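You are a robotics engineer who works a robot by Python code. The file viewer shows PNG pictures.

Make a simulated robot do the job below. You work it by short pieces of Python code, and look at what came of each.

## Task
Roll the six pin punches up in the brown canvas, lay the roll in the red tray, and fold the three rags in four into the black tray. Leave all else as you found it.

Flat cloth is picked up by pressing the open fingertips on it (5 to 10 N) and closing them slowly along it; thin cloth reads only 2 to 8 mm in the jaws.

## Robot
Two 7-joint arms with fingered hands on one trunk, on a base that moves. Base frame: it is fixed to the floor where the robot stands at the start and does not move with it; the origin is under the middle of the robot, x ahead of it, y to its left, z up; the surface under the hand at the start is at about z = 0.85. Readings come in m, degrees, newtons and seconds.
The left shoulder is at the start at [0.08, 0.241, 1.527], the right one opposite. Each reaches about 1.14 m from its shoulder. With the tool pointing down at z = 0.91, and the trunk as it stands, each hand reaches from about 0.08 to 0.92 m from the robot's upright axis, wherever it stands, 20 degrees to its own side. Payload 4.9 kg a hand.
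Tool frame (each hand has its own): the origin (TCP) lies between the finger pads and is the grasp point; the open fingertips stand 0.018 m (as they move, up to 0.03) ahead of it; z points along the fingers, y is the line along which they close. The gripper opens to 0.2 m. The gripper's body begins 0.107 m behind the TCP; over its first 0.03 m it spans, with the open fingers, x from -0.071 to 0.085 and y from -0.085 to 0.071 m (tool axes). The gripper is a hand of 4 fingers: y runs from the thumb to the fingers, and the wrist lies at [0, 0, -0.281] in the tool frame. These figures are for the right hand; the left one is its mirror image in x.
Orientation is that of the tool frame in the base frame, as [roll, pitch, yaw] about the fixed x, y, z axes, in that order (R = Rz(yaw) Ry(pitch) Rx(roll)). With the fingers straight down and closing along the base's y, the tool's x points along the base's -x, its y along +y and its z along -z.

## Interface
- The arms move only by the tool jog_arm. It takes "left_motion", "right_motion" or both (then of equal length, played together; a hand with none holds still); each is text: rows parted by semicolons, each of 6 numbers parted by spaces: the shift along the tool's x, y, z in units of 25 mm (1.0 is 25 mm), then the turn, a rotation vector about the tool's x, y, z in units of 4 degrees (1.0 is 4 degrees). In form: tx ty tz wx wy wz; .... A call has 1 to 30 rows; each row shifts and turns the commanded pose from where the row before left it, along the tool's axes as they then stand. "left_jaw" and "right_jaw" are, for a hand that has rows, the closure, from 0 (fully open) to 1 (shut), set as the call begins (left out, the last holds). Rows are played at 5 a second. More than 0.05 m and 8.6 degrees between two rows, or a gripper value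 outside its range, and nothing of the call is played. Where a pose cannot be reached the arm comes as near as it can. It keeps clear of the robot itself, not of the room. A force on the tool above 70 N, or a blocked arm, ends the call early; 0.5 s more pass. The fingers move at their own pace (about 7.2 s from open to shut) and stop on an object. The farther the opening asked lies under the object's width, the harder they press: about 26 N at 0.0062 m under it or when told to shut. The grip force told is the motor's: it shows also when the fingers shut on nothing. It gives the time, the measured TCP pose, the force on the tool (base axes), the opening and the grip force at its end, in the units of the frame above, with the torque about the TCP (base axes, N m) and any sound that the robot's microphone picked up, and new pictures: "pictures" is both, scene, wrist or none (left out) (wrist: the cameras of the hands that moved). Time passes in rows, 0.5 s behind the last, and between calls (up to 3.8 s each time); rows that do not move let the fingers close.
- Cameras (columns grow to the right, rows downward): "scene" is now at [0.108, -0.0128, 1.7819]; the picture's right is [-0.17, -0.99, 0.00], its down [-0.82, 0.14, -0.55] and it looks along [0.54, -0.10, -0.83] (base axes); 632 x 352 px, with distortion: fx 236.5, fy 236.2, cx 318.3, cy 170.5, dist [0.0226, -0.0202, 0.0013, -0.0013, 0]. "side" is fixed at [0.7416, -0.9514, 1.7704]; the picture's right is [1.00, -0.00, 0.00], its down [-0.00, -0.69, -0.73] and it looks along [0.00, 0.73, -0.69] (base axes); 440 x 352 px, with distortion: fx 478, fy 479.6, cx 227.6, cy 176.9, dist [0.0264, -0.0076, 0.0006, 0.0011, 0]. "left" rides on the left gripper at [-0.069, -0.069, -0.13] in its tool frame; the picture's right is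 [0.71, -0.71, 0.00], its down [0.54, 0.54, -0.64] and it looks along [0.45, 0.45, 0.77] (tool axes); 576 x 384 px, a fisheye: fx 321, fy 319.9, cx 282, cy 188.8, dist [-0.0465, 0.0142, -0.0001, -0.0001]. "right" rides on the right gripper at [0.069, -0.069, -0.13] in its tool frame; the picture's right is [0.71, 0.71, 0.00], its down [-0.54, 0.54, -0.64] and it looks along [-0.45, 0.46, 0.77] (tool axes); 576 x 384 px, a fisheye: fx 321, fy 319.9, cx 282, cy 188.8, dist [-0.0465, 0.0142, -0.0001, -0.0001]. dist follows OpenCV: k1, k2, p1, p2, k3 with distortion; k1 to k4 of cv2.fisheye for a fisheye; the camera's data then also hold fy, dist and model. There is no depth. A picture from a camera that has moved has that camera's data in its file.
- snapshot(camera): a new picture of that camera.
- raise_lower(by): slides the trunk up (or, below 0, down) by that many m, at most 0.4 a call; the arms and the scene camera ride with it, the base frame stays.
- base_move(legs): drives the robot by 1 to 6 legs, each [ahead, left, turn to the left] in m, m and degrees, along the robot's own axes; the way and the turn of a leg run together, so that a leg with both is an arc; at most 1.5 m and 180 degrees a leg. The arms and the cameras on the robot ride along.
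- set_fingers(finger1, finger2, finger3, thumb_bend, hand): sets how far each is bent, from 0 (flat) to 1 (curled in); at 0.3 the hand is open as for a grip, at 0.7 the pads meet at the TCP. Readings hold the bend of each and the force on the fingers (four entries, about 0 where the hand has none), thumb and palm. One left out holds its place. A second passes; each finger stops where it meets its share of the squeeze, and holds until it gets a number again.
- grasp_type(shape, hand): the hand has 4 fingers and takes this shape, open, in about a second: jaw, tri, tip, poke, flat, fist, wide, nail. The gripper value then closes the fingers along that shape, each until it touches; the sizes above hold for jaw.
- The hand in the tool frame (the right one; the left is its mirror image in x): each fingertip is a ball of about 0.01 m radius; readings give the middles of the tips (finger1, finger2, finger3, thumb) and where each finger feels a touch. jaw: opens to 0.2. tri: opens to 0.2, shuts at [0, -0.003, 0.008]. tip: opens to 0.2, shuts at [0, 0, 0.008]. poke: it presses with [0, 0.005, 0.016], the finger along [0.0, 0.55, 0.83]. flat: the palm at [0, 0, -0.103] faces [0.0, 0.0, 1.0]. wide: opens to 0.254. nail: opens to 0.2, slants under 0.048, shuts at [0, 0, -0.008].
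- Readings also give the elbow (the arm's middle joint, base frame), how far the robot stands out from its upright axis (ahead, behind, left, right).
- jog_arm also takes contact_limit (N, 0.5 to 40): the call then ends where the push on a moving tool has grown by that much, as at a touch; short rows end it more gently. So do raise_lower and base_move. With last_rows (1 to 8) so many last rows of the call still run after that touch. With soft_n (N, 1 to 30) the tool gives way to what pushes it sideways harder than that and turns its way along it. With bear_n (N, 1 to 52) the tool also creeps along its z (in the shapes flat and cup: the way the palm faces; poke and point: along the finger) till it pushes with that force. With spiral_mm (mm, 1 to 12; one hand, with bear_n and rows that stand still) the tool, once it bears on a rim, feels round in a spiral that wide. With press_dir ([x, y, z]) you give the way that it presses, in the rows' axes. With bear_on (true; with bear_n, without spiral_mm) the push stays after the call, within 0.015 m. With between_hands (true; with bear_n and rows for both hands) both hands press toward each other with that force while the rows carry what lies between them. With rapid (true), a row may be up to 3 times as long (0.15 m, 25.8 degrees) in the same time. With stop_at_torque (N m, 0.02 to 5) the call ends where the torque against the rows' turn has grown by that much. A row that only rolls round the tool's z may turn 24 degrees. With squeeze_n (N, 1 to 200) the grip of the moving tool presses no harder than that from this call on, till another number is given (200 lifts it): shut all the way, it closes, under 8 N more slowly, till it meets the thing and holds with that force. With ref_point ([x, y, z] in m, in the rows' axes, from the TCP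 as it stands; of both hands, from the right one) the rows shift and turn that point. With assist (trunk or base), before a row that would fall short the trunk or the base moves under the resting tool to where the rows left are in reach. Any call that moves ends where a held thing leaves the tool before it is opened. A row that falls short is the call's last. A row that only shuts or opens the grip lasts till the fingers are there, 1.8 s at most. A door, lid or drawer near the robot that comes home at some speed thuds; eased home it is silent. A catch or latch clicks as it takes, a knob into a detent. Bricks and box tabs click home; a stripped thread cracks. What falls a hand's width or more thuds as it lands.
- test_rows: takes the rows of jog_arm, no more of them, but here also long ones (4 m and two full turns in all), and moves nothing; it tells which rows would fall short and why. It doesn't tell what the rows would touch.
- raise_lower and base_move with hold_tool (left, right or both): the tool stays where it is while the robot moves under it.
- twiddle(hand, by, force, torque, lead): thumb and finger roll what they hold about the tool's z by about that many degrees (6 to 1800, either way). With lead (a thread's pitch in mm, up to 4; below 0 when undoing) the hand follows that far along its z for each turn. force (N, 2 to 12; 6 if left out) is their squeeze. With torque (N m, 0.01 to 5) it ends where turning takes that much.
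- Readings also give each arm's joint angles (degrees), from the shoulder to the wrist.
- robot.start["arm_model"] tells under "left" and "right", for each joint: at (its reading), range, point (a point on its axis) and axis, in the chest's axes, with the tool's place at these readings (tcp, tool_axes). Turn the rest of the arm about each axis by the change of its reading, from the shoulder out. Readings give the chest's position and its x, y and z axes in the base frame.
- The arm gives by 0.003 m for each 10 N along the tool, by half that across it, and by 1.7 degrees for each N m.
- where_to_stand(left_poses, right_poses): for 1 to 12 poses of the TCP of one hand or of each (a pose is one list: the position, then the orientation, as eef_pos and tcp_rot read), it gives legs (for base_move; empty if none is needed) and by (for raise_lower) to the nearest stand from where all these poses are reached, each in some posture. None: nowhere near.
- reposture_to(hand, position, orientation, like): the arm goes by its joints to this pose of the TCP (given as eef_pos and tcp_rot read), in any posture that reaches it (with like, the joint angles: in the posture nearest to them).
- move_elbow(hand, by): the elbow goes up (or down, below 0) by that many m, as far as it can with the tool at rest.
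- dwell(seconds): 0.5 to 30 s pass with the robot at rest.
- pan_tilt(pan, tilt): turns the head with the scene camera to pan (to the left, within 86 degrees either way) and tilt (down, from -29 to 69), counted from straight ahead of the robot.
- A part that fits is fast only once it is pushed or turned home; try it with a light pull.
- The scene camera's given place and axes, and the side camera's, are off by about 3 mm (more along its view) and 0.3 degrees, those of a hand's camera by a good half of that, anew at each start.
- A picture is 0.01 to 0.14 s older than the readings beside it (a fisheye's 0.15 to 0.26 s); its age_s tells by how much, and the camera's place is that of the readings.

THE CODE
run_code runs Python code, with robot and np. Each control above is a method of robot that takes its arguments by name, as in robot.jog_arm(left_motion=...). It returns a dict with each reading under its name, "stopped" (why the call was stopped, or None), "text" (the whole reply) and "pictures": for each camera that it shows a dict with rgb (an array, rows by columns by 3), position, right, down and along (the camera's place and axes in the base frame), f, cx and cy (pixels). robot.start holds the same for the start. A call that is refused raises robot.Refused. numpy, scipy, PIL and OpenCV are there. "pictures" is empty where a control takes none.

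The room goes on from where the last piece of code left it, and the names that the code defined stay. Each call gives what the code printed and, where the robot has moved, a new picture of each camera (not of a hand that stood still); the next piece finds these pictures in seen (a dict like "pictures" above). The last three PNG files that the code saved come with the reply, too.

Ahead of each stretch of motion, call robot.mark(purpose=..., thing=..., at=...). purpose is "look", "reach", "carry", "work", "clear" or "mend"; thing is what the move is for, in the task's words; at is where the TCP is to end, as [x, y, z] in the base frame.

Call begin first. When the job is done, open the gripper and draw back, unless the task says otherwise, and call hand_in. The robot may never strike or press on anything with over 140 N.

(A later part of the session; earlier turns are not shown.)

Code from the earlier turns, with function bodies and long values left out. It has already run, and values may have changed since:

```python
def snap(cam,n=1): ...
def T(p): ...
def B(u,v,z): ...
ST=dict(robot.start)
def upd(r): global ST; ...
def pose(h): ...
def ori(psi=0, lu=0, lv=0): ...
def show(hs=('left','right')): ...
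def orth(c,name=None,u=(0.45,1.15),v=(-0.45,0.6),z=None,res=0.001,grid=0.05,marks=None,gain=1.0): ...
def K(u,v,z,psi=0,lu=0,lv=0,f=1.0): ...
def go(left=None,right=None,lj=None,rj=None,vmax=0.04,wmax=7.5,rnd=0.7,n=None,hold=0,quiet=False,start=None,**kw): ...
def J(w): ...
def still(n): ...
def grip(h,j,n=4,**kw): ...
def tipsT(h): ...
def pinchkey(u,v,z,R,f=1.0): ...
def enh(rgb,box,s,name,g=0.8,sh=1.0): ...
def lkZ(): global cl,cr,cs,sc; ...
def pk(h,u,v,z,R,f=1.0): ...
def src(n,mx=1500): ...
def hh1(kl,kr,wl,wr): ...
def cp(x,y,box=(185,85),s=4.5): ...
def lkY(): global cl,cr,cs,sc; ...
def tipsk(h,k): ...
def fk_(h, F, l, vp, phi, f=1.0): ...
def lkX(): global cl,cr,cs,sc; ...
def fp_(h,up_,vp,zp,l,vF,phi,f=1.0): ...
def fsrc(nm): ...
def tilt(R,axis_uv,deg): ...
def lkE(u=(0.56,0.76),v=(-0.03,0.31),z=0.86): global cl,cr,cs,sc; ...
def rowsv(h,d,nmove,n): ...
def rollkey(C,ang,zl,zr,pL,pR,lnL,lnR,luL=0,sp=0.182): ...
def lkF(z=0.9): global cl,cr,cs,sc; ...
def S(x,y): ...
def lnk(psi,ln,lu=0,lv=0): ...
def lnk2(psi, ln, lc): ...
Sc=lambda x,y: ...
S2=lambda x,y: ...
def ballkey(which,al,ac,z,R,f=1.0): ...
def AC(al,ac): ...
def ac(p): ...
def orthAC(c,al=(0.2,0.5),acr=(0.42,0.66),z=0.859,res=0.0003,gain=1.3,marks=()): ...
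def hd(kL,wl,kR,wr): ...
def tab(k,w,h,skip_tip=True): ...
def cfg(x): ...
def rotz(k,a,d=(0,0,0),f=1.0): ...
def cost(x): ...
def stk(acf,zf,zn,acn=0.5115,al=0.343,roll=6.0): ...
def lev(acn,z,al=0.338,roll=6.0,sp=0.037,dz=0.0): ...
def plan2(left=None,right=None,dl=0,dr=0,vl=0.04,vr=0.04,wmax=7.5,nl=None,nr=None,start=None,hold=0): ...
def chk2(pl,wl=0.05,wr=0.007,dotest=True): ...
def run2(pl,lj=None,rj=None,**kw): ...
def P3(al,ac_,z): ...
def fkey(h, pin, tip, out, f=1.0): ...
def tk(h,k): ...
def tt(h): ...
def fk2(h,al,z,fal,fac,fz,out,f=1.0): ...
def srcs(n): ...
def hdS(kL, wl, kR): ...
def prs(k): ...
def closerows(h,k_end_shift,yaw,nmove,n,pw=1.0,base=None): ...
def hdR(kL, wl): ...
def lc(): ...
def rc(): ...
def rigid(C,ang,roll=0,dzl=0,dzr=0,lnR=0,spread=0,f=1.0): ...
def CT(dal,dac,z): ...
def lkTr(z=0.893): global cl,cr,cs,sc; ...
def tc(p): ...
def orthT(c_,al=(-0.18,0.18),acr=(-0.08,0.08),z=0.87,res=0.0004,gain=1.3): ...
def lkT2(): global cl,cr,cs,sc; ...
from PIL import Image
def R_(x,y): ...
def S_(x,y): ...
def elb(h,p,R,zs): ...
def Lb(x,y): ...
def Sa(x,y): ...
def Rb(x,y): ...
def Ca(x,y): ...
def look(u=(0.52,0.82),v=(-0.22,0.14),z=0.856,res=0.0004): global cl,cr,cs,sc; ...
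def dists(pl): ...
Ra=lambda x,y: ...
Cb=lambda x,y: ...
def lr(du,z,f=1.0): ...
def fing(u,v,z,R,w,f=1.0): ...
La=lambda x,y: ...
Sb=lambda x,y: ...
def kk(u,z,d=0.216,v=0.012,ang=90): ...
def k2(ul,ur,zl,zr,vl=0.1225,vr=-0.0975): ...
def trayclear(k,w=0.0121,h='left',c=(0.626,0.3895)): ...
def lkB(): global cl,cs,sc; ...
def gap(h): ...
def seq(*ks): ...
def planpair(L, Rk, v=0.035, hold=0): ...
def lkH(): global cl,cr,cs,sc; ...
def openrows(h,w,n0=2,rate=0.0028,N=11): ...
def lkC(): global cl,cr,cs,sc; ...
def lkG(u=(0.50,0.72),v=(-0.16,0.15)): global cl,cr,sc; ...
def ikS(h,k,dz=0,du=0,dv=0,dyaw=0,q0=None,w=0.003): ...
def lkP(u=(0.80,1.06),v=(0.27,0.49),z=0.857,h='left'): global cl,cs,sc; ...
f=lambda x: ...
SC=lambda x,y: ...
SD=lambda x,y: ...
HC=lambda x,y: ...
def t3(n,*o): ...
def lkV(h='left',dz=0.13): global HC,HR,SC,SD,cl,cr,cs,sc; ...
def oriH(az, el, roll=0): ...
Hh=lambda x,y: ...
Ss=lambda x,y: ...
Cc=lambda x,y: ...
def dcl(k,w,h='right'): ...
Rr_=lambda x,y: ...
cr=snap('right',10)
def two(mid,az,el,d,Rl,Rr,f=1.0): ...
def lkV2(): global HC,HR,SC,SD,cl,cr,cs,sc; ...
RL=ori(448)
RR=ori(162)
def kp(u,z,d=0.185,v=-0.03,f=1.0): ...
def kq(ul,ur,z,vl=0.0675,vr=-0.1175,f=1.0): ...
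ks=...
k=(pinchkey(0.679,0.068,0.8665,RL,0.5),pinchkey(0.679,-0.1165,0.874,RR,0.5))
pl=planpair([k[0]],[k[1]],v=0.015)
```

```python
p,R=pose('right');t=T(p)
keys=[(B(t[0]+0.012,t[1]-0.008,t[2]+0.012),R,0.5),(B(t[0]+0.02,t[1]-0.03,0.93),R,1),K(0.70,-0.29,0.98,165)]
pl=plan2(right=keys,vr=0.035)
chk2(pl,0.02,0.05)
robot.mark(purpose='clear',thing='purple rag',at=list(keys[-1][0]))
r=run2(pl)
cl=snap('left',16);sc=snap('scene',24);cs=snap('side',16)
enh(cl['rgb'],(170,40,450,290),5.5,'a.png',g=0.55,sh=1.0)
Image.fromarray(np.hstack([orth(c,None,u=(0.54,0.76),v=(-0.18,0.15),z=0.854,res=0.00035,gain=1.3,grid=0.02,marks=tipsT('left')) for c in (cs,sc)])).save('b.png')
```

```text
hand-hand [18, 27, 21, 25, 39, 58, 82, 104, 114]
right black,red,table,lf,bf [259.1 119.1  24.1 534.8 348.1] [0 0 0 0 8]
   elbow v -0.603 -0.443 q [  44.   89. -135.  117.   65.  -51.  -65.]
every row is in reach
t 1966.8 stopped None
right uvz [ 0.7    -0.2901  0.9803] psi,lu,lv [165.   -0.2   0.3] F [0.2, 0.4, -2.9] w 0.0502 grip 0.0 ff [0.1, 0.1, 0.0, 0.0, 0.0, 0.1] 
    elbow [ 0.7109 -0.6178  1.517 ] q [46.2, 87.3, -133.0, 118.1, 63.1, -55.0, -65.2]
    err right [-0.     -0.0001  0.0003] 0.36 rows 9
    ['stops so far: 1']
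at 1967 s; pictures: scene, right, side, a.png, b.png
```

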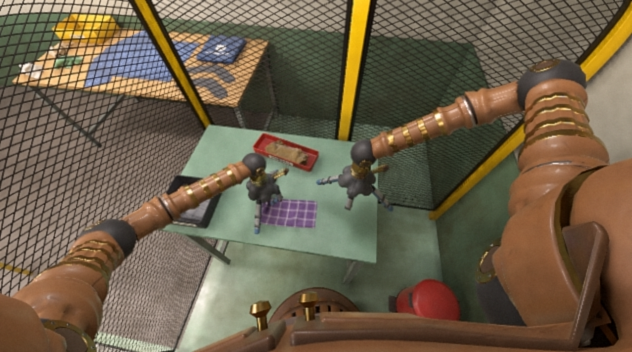

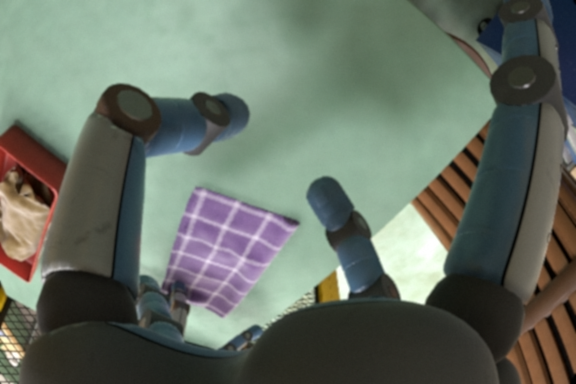

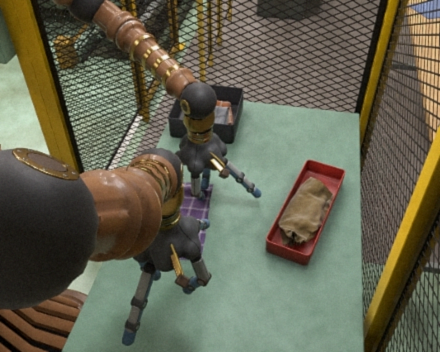

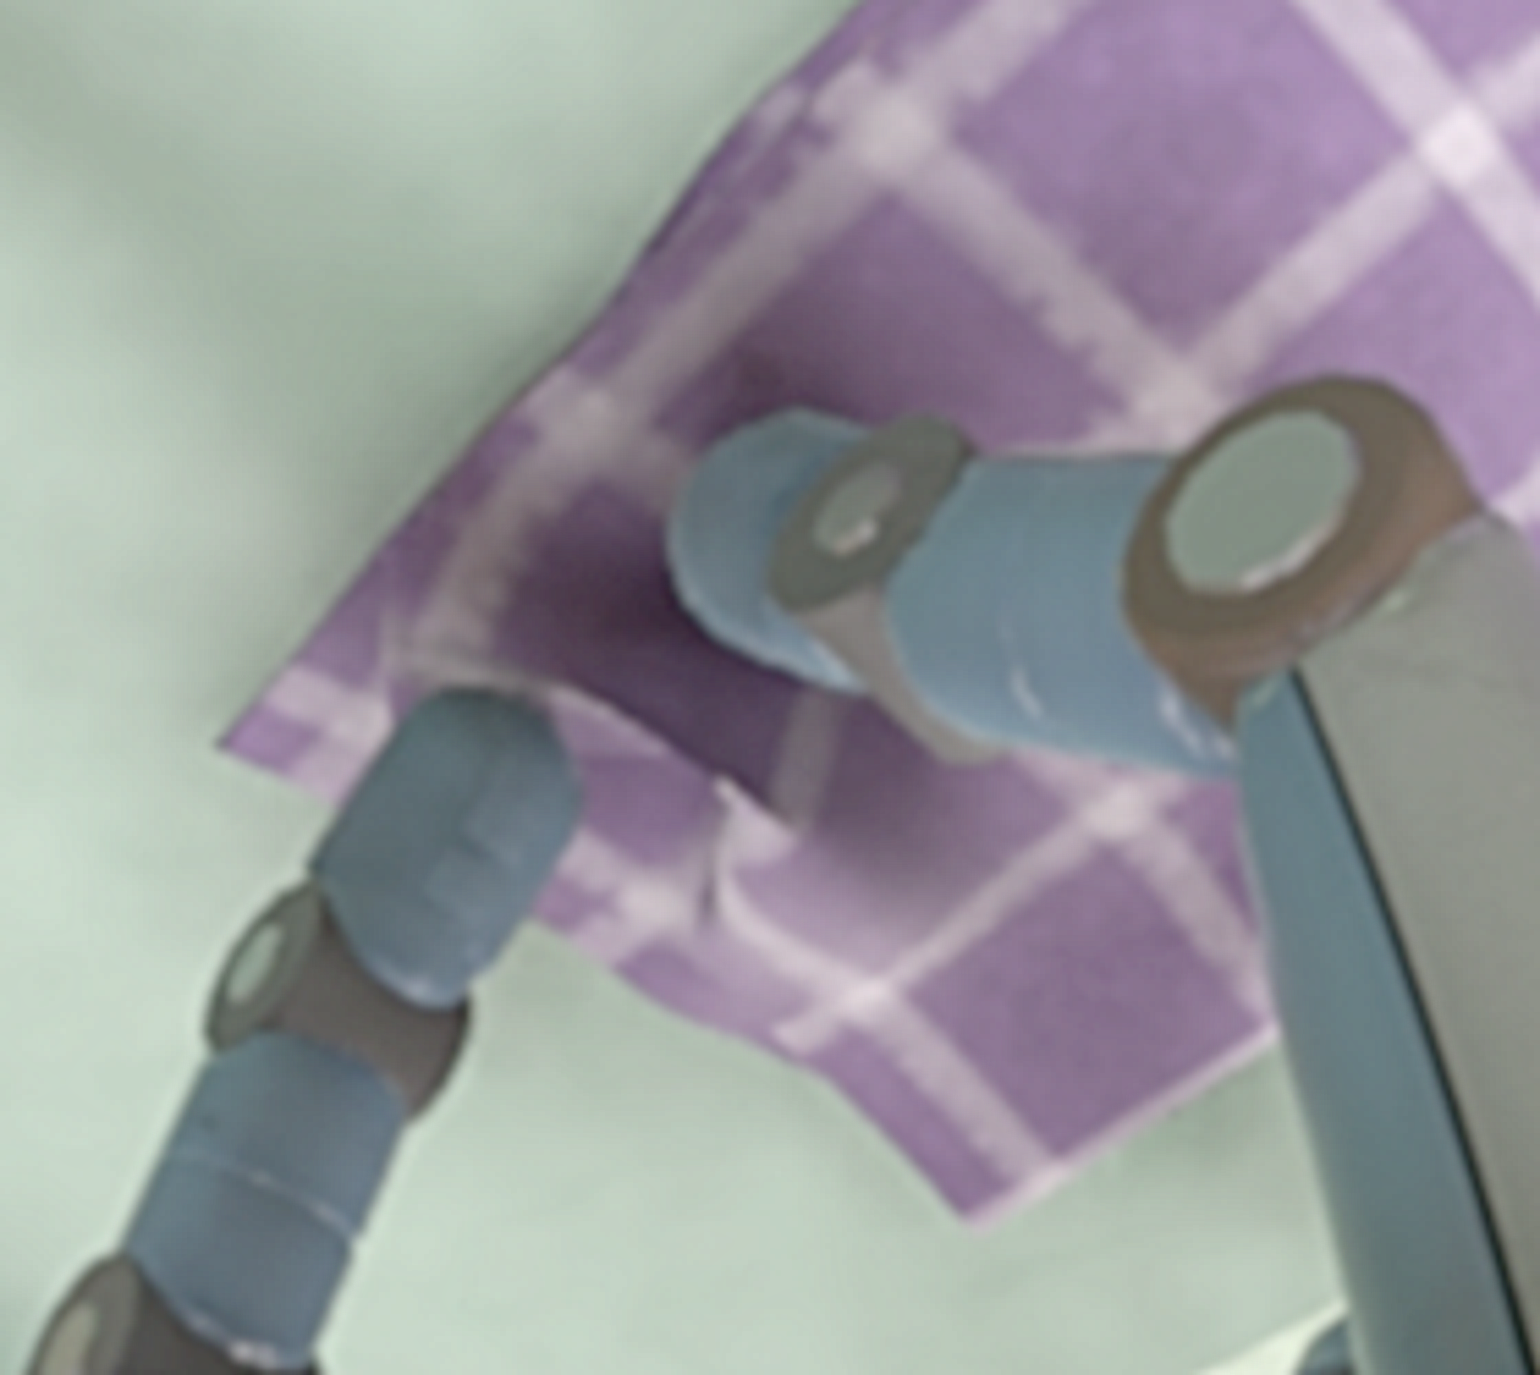

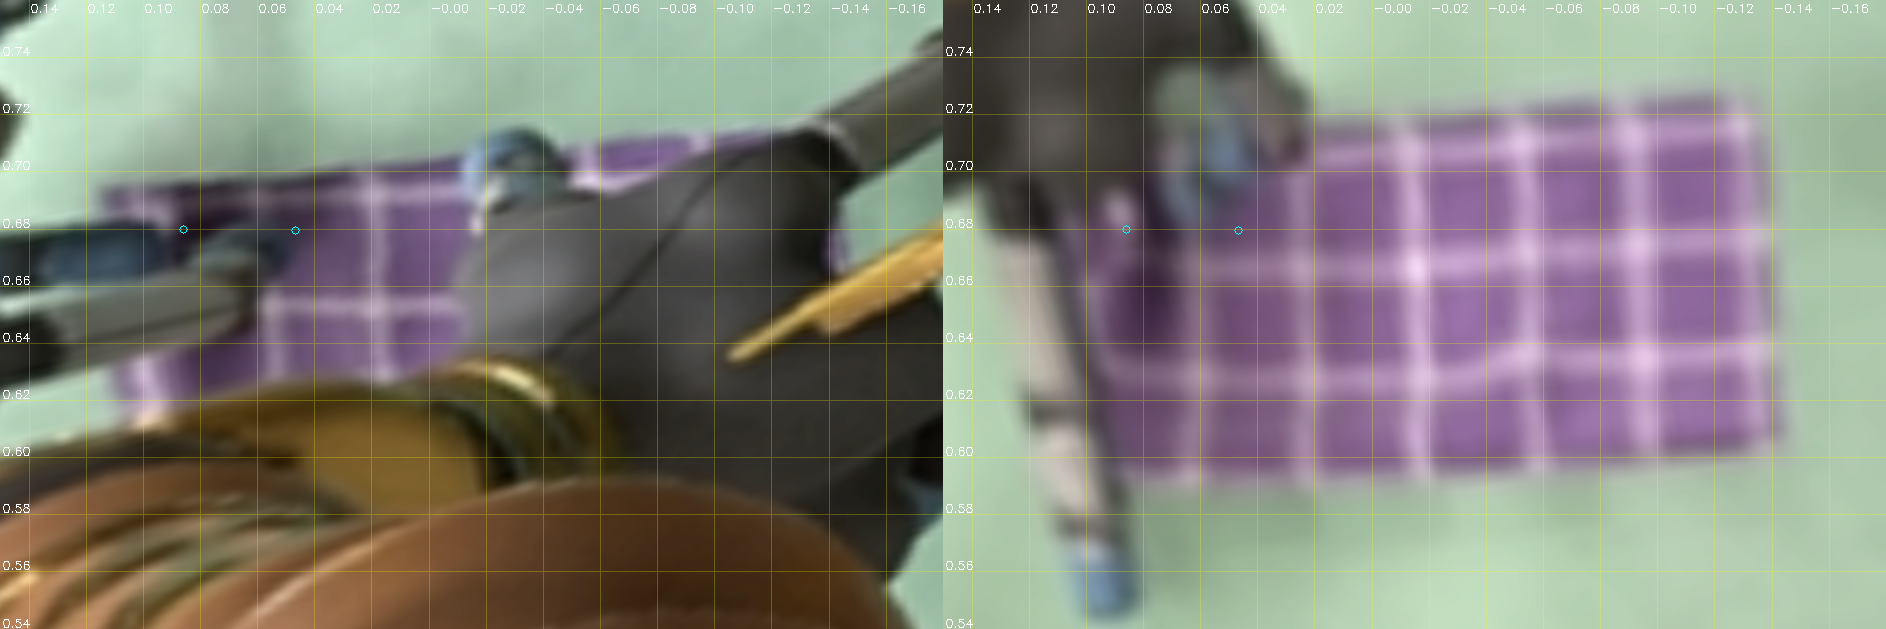

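```python
p,R=pose('left');t=T(p)
Rg=ori(454.5)
keys=[(B(t[0],t[1]+0.008,t[2]+0.012),R,0.5),(B(t[0]-0.005,t[1]+0.005,0.915),R,0.8),pinchkey(0.648,-0.02,0.912,Rg)]
pl=plan2(left=keys,vl=0.025)
chk2(pl,0.05,0.05)
robot.mark(purpose='reach',thing='purple rag',at=list(B(0.648,-0.02,0.868)))
r=run2(pl,lj=J(0.05))
def lkS(u=(0.54,0.76),v=(-0.18,0.15)):
    global cl,cr,sc
    cl=snap('left',12);sc=snap('scene',24);cr=snap('right',12)
    enh(cl['rgb'],(80,0,500,320),3.5,'a.png',g=0.7,sh=1.0)
    Image.fromarray(np.hstack([orth(c,None,u=u,v=v,z=0.855,res=0.00035,gain=1.2,grid=0.02,marks=tipsT('left')) for c in (cl,cr)])).save('b.png')
    Image.fromarray(orth(sc,None,u=u,v=v,z=0.855,res=0.00035,gain=1.3,grid=0.02)).save('c.png')
lkS()
```

```text
hand-hand [115, 120, 123, 120, 106, 90, 75, 64, 59]
left black,red,table,lf,bf [132.7  65.6  16.1 408.3 294.1] [1 0 0 1 0]
   elbow v 0.268 0.303 q [  40.   45. -103.  100.   44.  -88.  143.]
every row is in reach
t 1969.5 stopped None
left uvz [ 0.6474 -0.0198  0.9204] psi,lu,lv [94.4  0.3 -0.1] F [-0.6, -1.1, 0.1] w 0.0498 grip 0.0 ff [0.1, 0.0, 0.1, 0.0, 0.0, 0.1] 
    elbow [0.3523 0.2704 1.248 ] q [40.5, 45.8, -103.9, 101.0, 44.2, -88.0, 143.4]
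    err left [-0.0006  0.0002  0.0004] 0.33 rows 9
    ['stops so far: 1']
at 1970 s; pictures: scene, left, side, a.png, b.png, c.png
```

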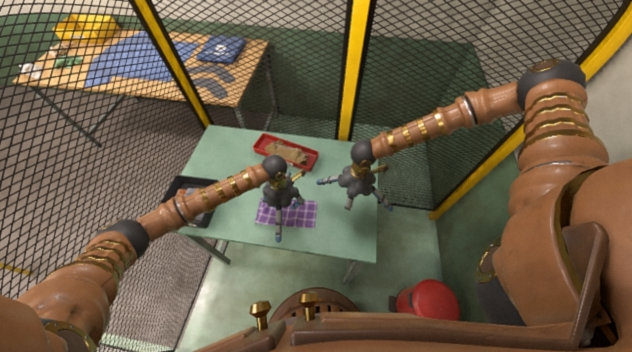

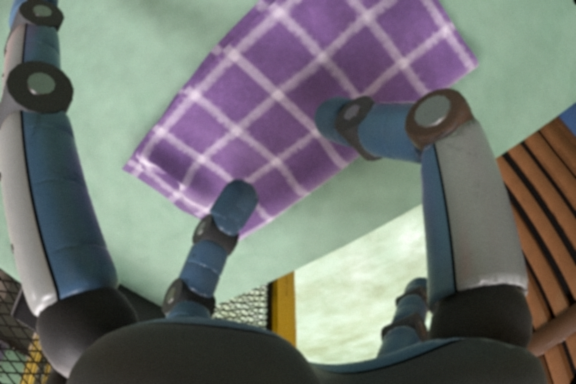

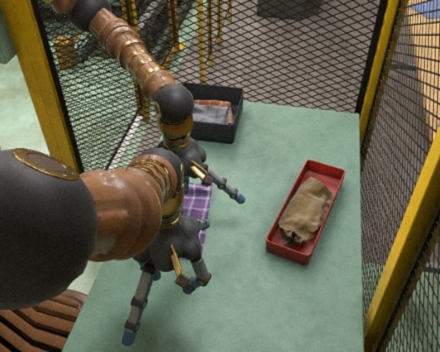

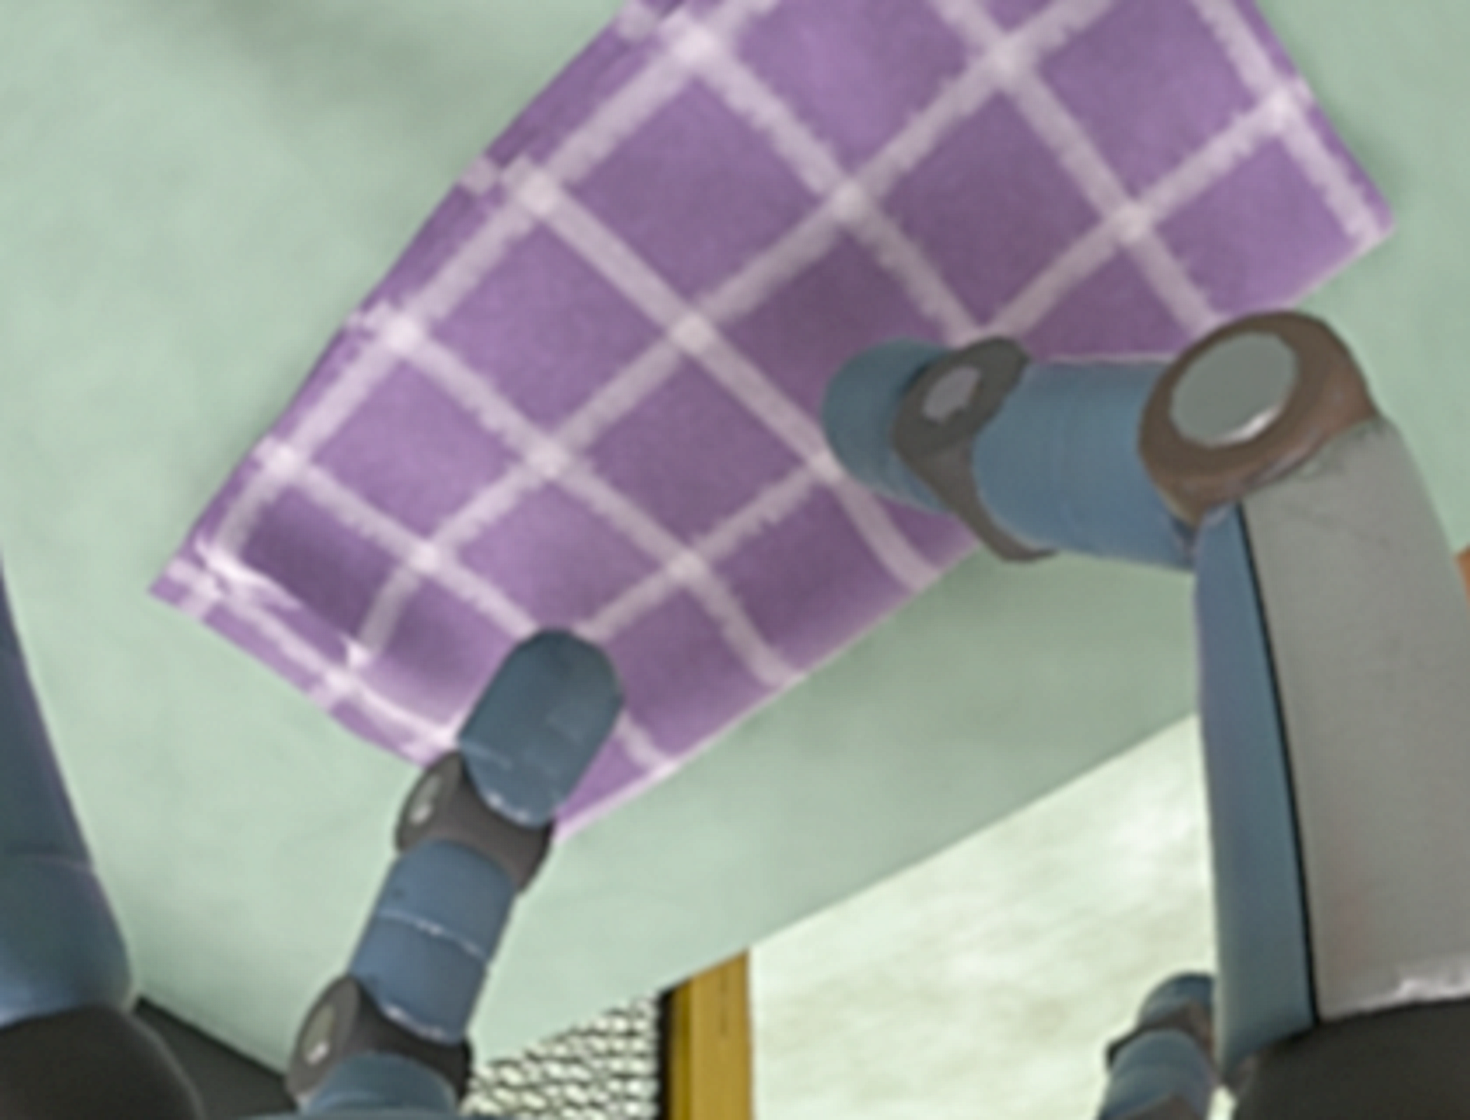

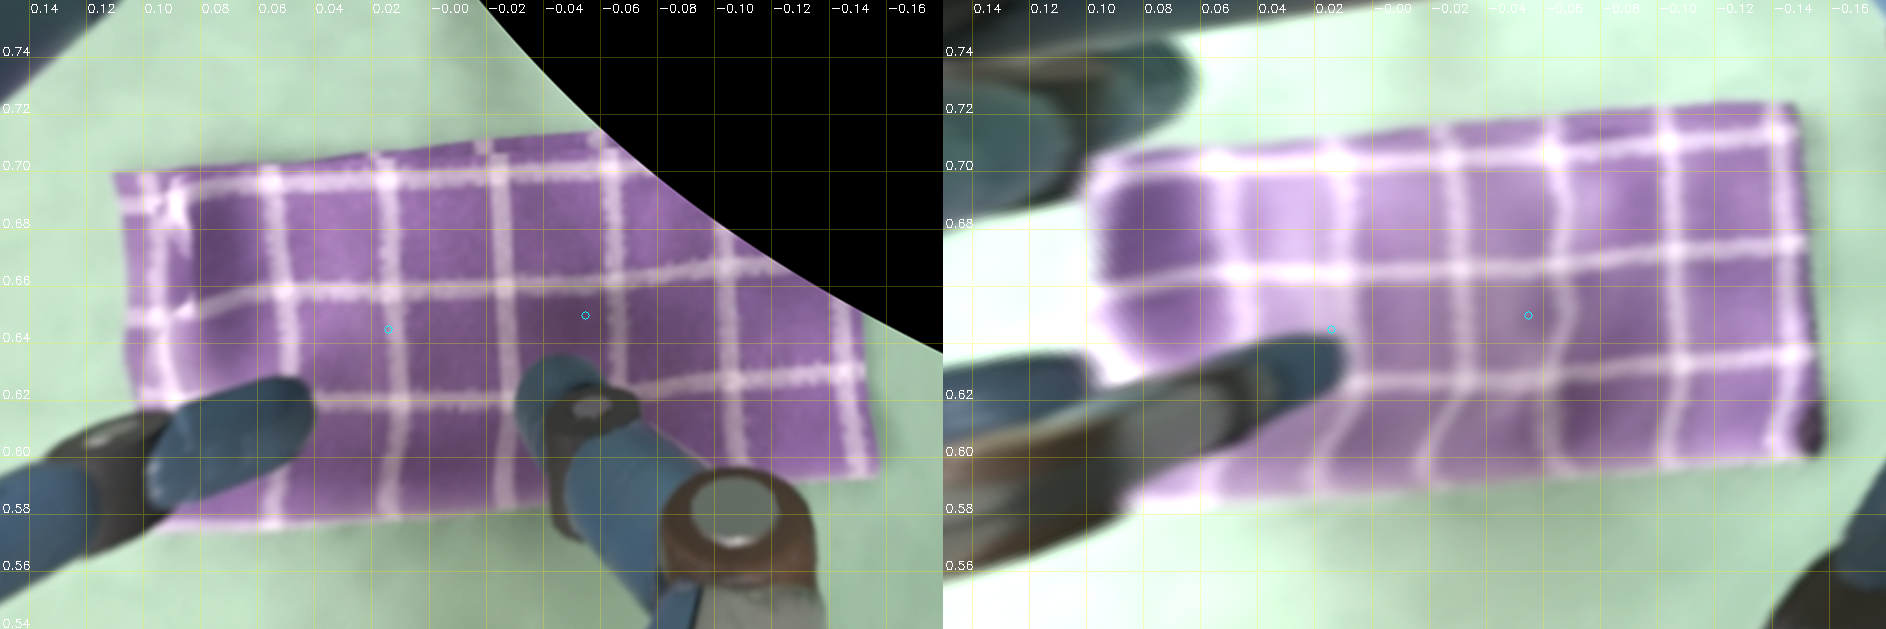

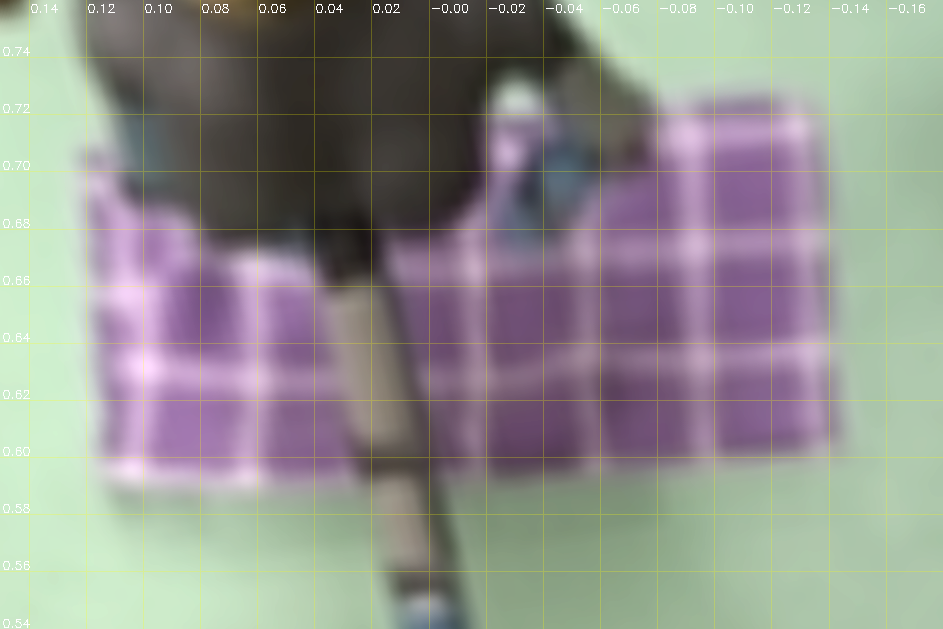

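```python
Rg=ori(454.8)
k=pinchkey(0.646,-0.023,0.8603,Rg)
robot.mark(purpose='reach',thing='purple rag',at=list(k[0]))
r=go(left=[pinchkey(0.646,-0.023,0.875,Rg,0.8),(k[0],k[1],0.4)],vmax=0.02,hold=1)
print(tipsT('left'))
r=grip('left',1.0,12,bear_n=8)
print(gap('left'),tipsT('left'))
lkS()
```

```text
t 1971.1 stopped None
left uvz [ 0.6462 -0.0224  0.8698] psi,lu,lv [94.8 -0.3 -0. ] F [1.3, -1.8, 5.3] w 0.0505 grip 0.1 ff [0.1, 0.1, 0.0, 0.1, 0.1, 0.0] 
    elbow [0.3446 0.2568 1.233 ] q [40.3, 43.2, -106.1, 95.5, 41.1, -82.8, 142.1]
    err left [0.0002 0.0006 0.0015] 0.3 rows 7
    ["left joints allow a turn about the tool's z of: [340.0, -60.0]", 'stops so far: 1']
[array([ 0.7921, -0.0103,  0.8831]), array([0.6439, 0.0117, 0.8617]), array([ 0.5022, -0.0349,  0.8805]), array([ 0.6489, -0.0573,  0.8619])]
t 1975.7 stopped None
left uvz [ 0.6465 -0.0226  0.87  ] psi,lu,lv [94.8 -0.3 -0. ] F [1.4, -2.5, 8.3] w 0.0003 grip 26.2 ff [0.0, 0.1, 0.1, 0.0, 0.1, 0.0] 
    elbow [0.3437 0.2566 1.233 ] q [40.3, 43.2, -106.1, 95.5, 41.0, -82.8, 142.0]
   tips [[-0.116, 0.0004, 0.0062], [-0.0008, 0.0105, 0.0081], [0.1181, -0.0005, 0.0061], [0.0002, -0.0076, 0.0073]]
0.0181 [array([ 0.762 , -0.0125,  0.8644]), array([ 0.6464, -0.012 ,  0.8619]), array([ 0.5288, -0.033 ,  0.8633]), array([ 0.6469, -0.0302,  0.8627])]
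at 1976 s; pictures: scene, left, side, a.png, b.png, c.png
```

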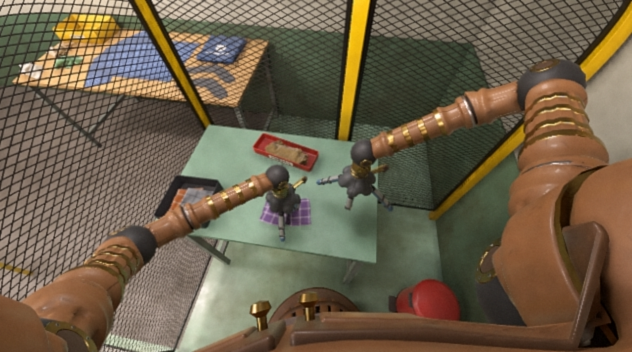

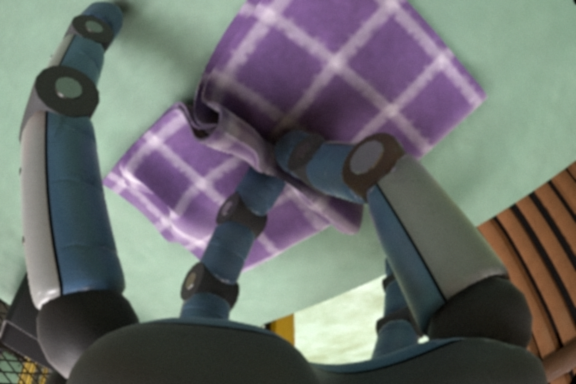

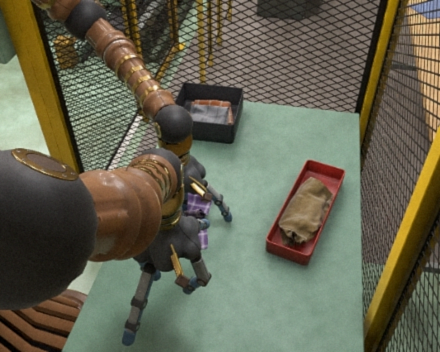

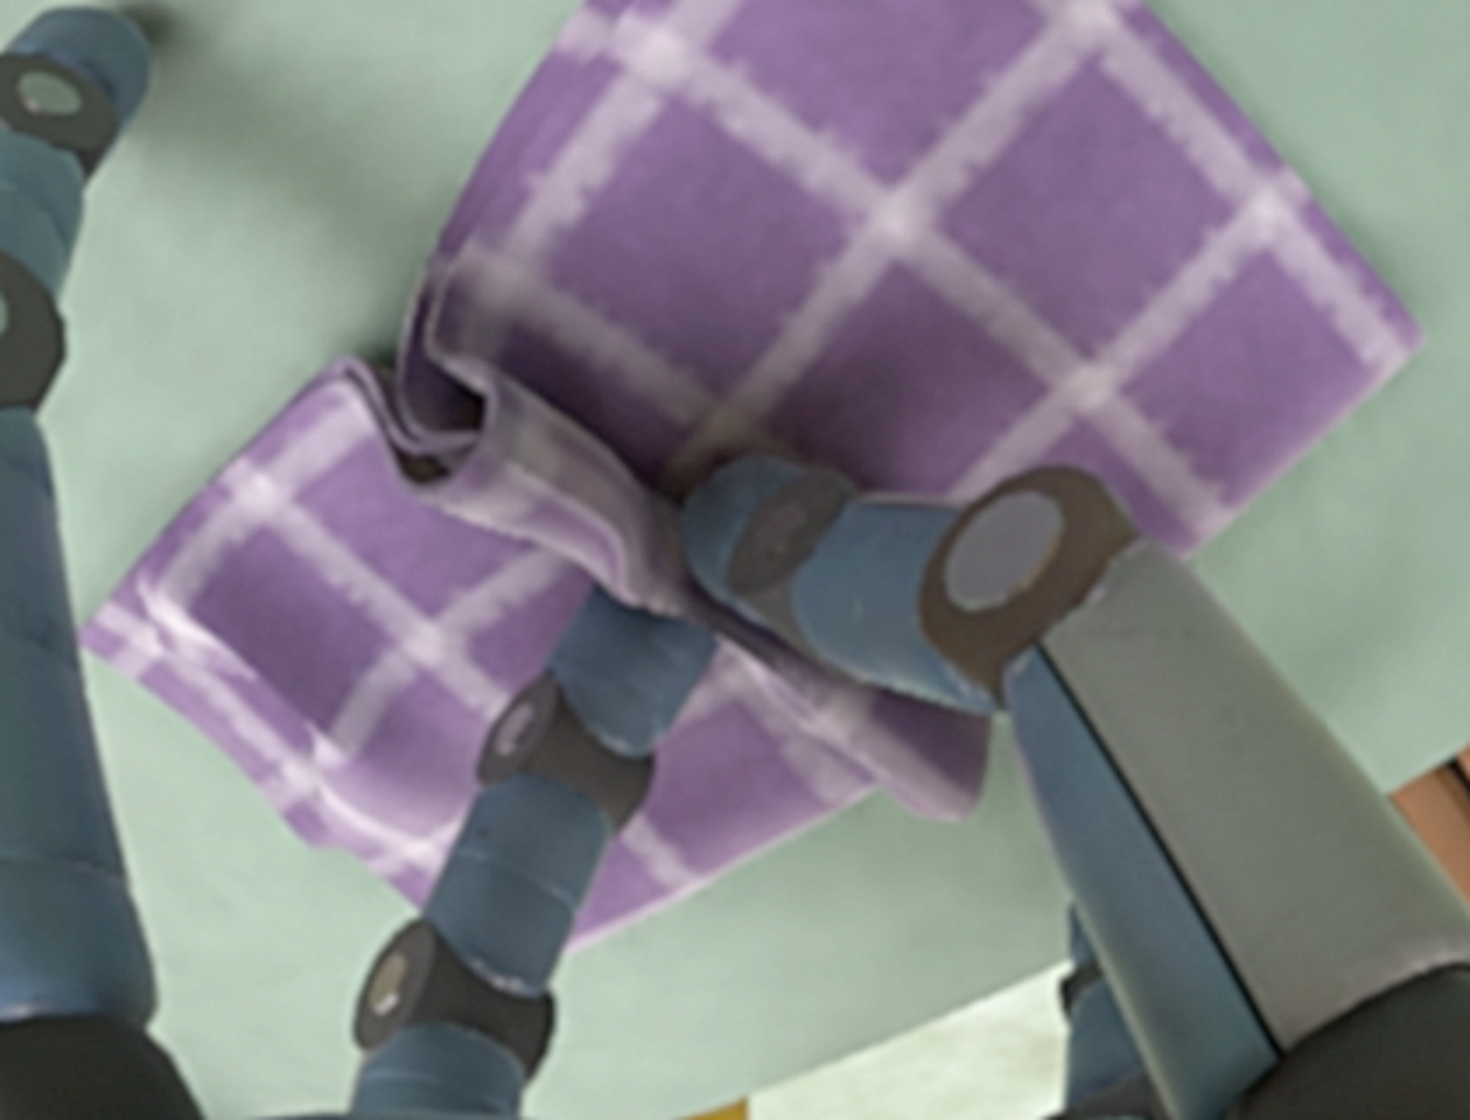

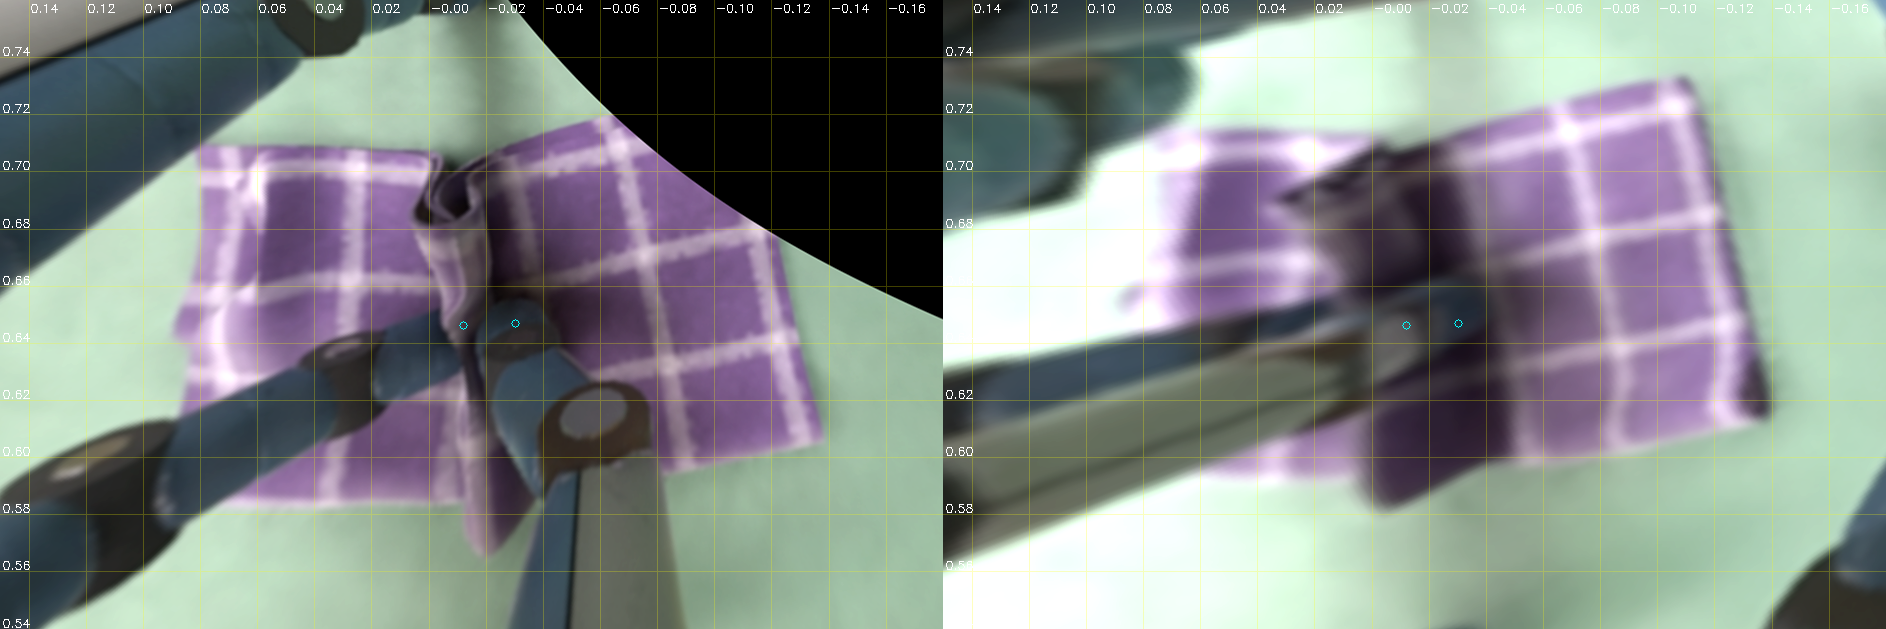

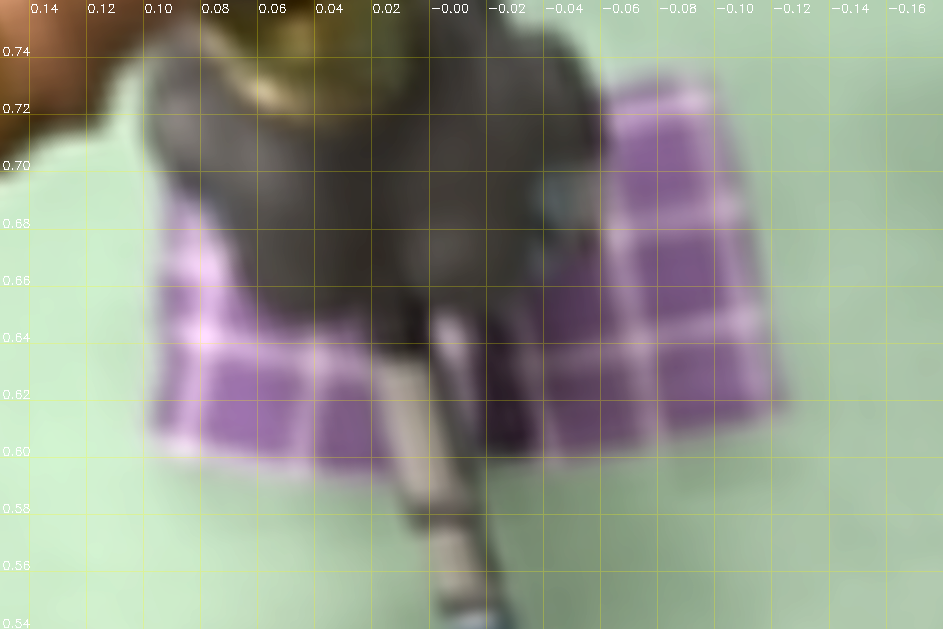

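```python
robot.mark(purpose='work',thing='purple rag',at=list(B(0.642,-0.02,1.0)))
r=upd(robot.set_fingers(finger1=0,finger3=0,hand='left'));ST['left_shape']='tip'
print(ST['left_fingertips'],gap('left'))
if gap('left')>0.017:
    p,R=pose('left');t=T(p)
    r=go(left=[(B(t[0],t[1],0.93),R,1.0),(B(t[0]-0.003,t[1]+0.003,1.0),R,1.0)],vmax=0.02)
    ST['left_shape']='tip'
    print(gap('left'))
    lkV(dz=0.06)
    keys=[K(0.628,0.14,1.0,450),K(0.626,0.24,0.992,450),K(0.626,0.29,0.982,450),K(0.626,0.345,0.958,450,f=0.8),K(0.626,0.385,0.94,450,f=0.7),K(0.626,0.408,0.928,450,f=0.6),K(0.626,0.421,0.916,450,f=0.5)]
    pl=plan2(left=keys,vl=0.025)
    chk2(pl,0.0121,0.05)
    for k in keys: print(trayclear(k))
    print('open',trayclear(keys[-1],0.034))
```

```text
[[-0.1398, -0.0002, -0.0098], [-0.0008, 0.0105, 0.0081], [0.1391, 0.0001, -0.01], [0.0002, -0.0076, 0.0073]] 0.0181
t 1979.2 stopped None
left uvz [ 0.6433 -0.0195  0.9983] psi,lu,lv [94.8 -0.2 -0. ] F [0.3, -1.5, -1.2] w 0.1264 grip 0.1 ff [0.0, 0.1, 0.1, 0.0, 0.0, 0.0] 
    elbow [0.3583 0.2877 1.2661] q [41.1, 48.7, -99.9, 110.0, 47.7, -95.7, 147.0]
    err left [-0.0002  0.0001 -0.0017] 0.1 rows 9
    ["left joints allow a turn about the tool's z of: [350.0, -60.0]", 'stops so far: 1']
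0.0181
hand-hand [106, 121, 140, 161, 182, 205, 226, 246, 267, 288, 309, 330, 350, 368, 384, 399, 414, 428, 441, 453, 464, 471, 474]
left black,red,table,lf,bf [ 14.9 142.1  67.5  69.7 331.6] [22  0 22 22  0]
   elbow v 0.291 0.4 q [  66.   59. -102.   78.   61.  -74.   92.]
every row is in reach
[171.2 172.3 134.4 168.9]
[97.9 97.9 59.1 79. ]
[75.2 75.2 42.  42.8]
[56.  56.  62.2 34.1]
[43.5 43.5 58.2 51.4]
[34.6 34.6 32.9 60.3]
[25.5 25.5 15.3 63.5]
open [25.5 25.5  2.5 58.9]
at 1982 s; pictures: scene, left, side, a.png, b.png
```

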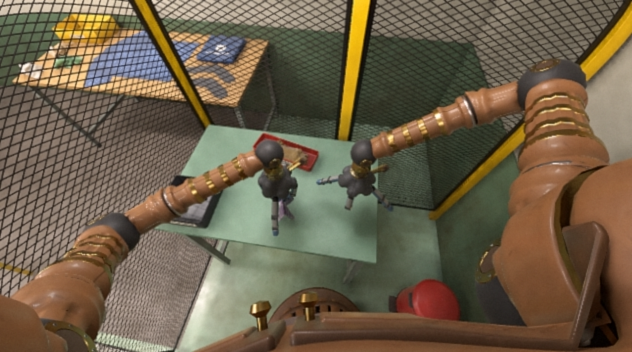

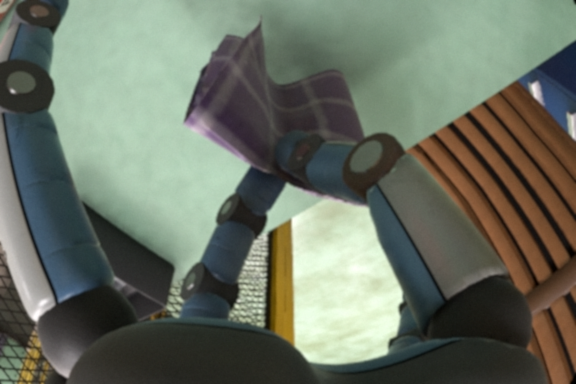

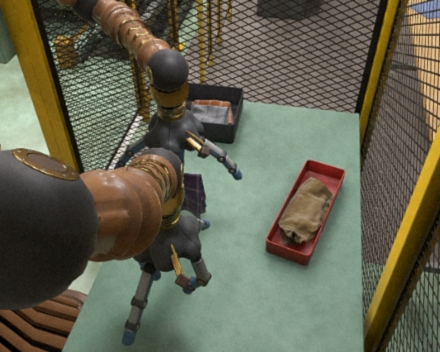

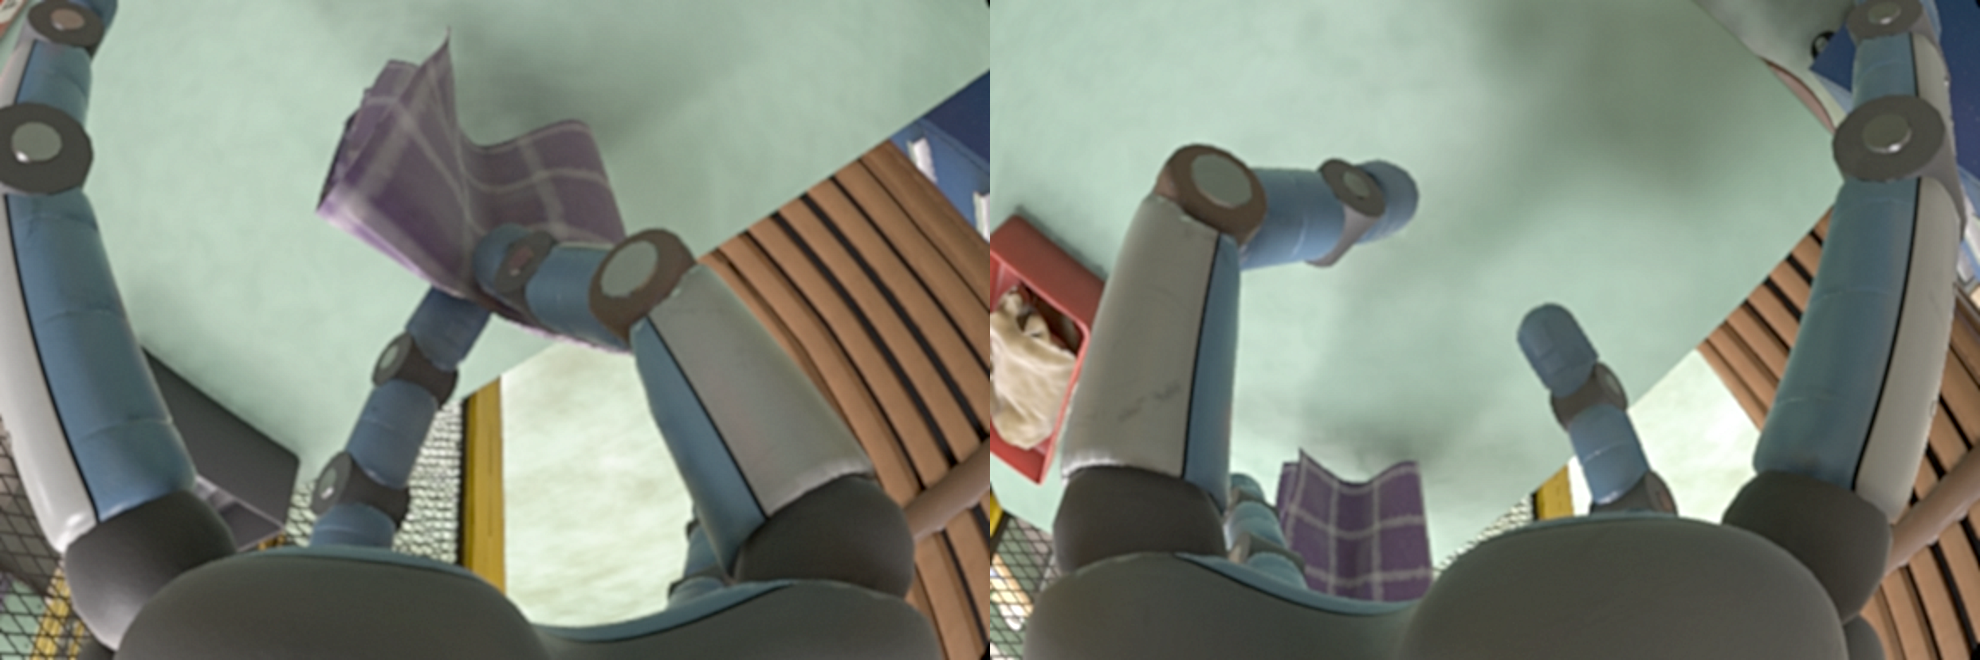

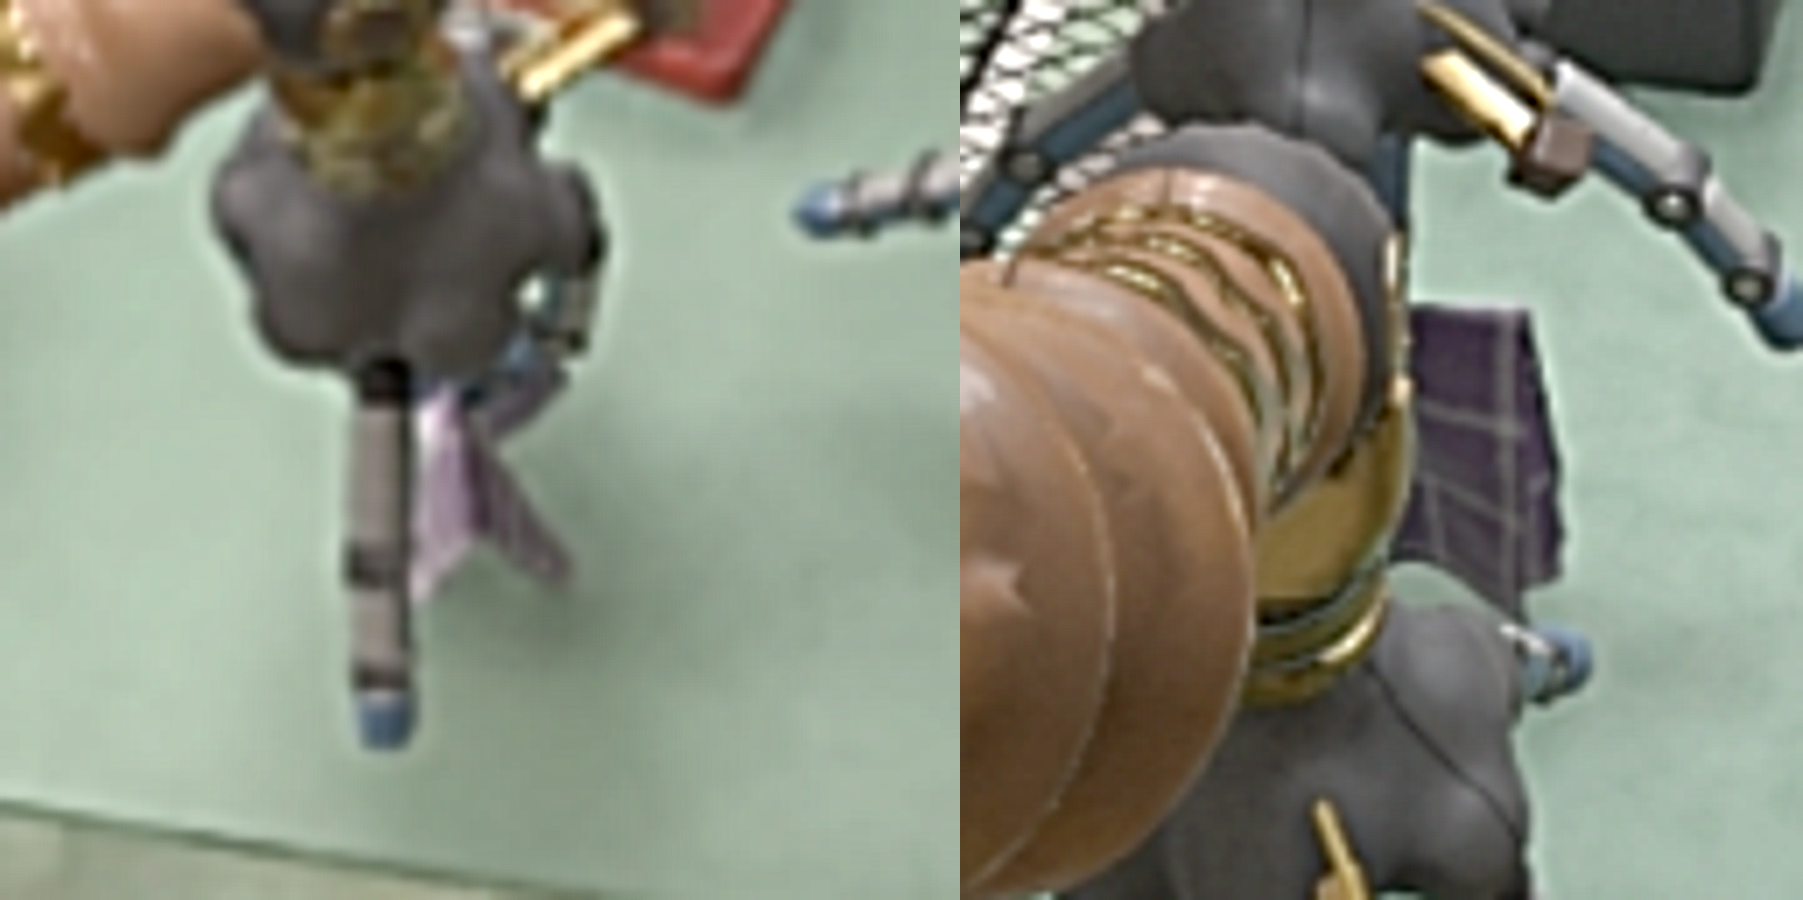

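```python
keys[-1]=K(0.626,0.419,0.915,450,f=0.5)
pl=plan2(left=keys,vl=0.025)
robot.mark(purpose='carry',thing='purple rag',at=list(keys[-1][0]))
r=run2(pl)
print(gap('left'),tipsT('left'))
lkB()
```

```text
t 1987.2 stopped None
left uvz [0.6251 0.4189 0.914 ] psi,lu,lv [90.2  0.1  0. ] F [-0.1, -0.7, 0.0] w 0.1264 grip 0.1 ff [0.0, 0.0, 0.0, 0.1, 0.1, 0.0] 
    elbow [0.2277 0.3971 1.328 ] q [66.9, 58.8, -102.1, 79.8, 60.2, -74.3, 92.6]
    err left [-0.0009 -0.0001 -0.001 ] 0.22 rows 23
    ['stops so far: 1']
0.0196 [array([0.7649, 0.4192, 0.9236]), array([0.6248, 0.4309, 0.9062]), array([0.4852, 0.4182, 0.9234]), array([0.6249, 0.4113, 0.9067])]
at 1987 s; pictures: scene, left, side, a.png, b.png, c.png
```

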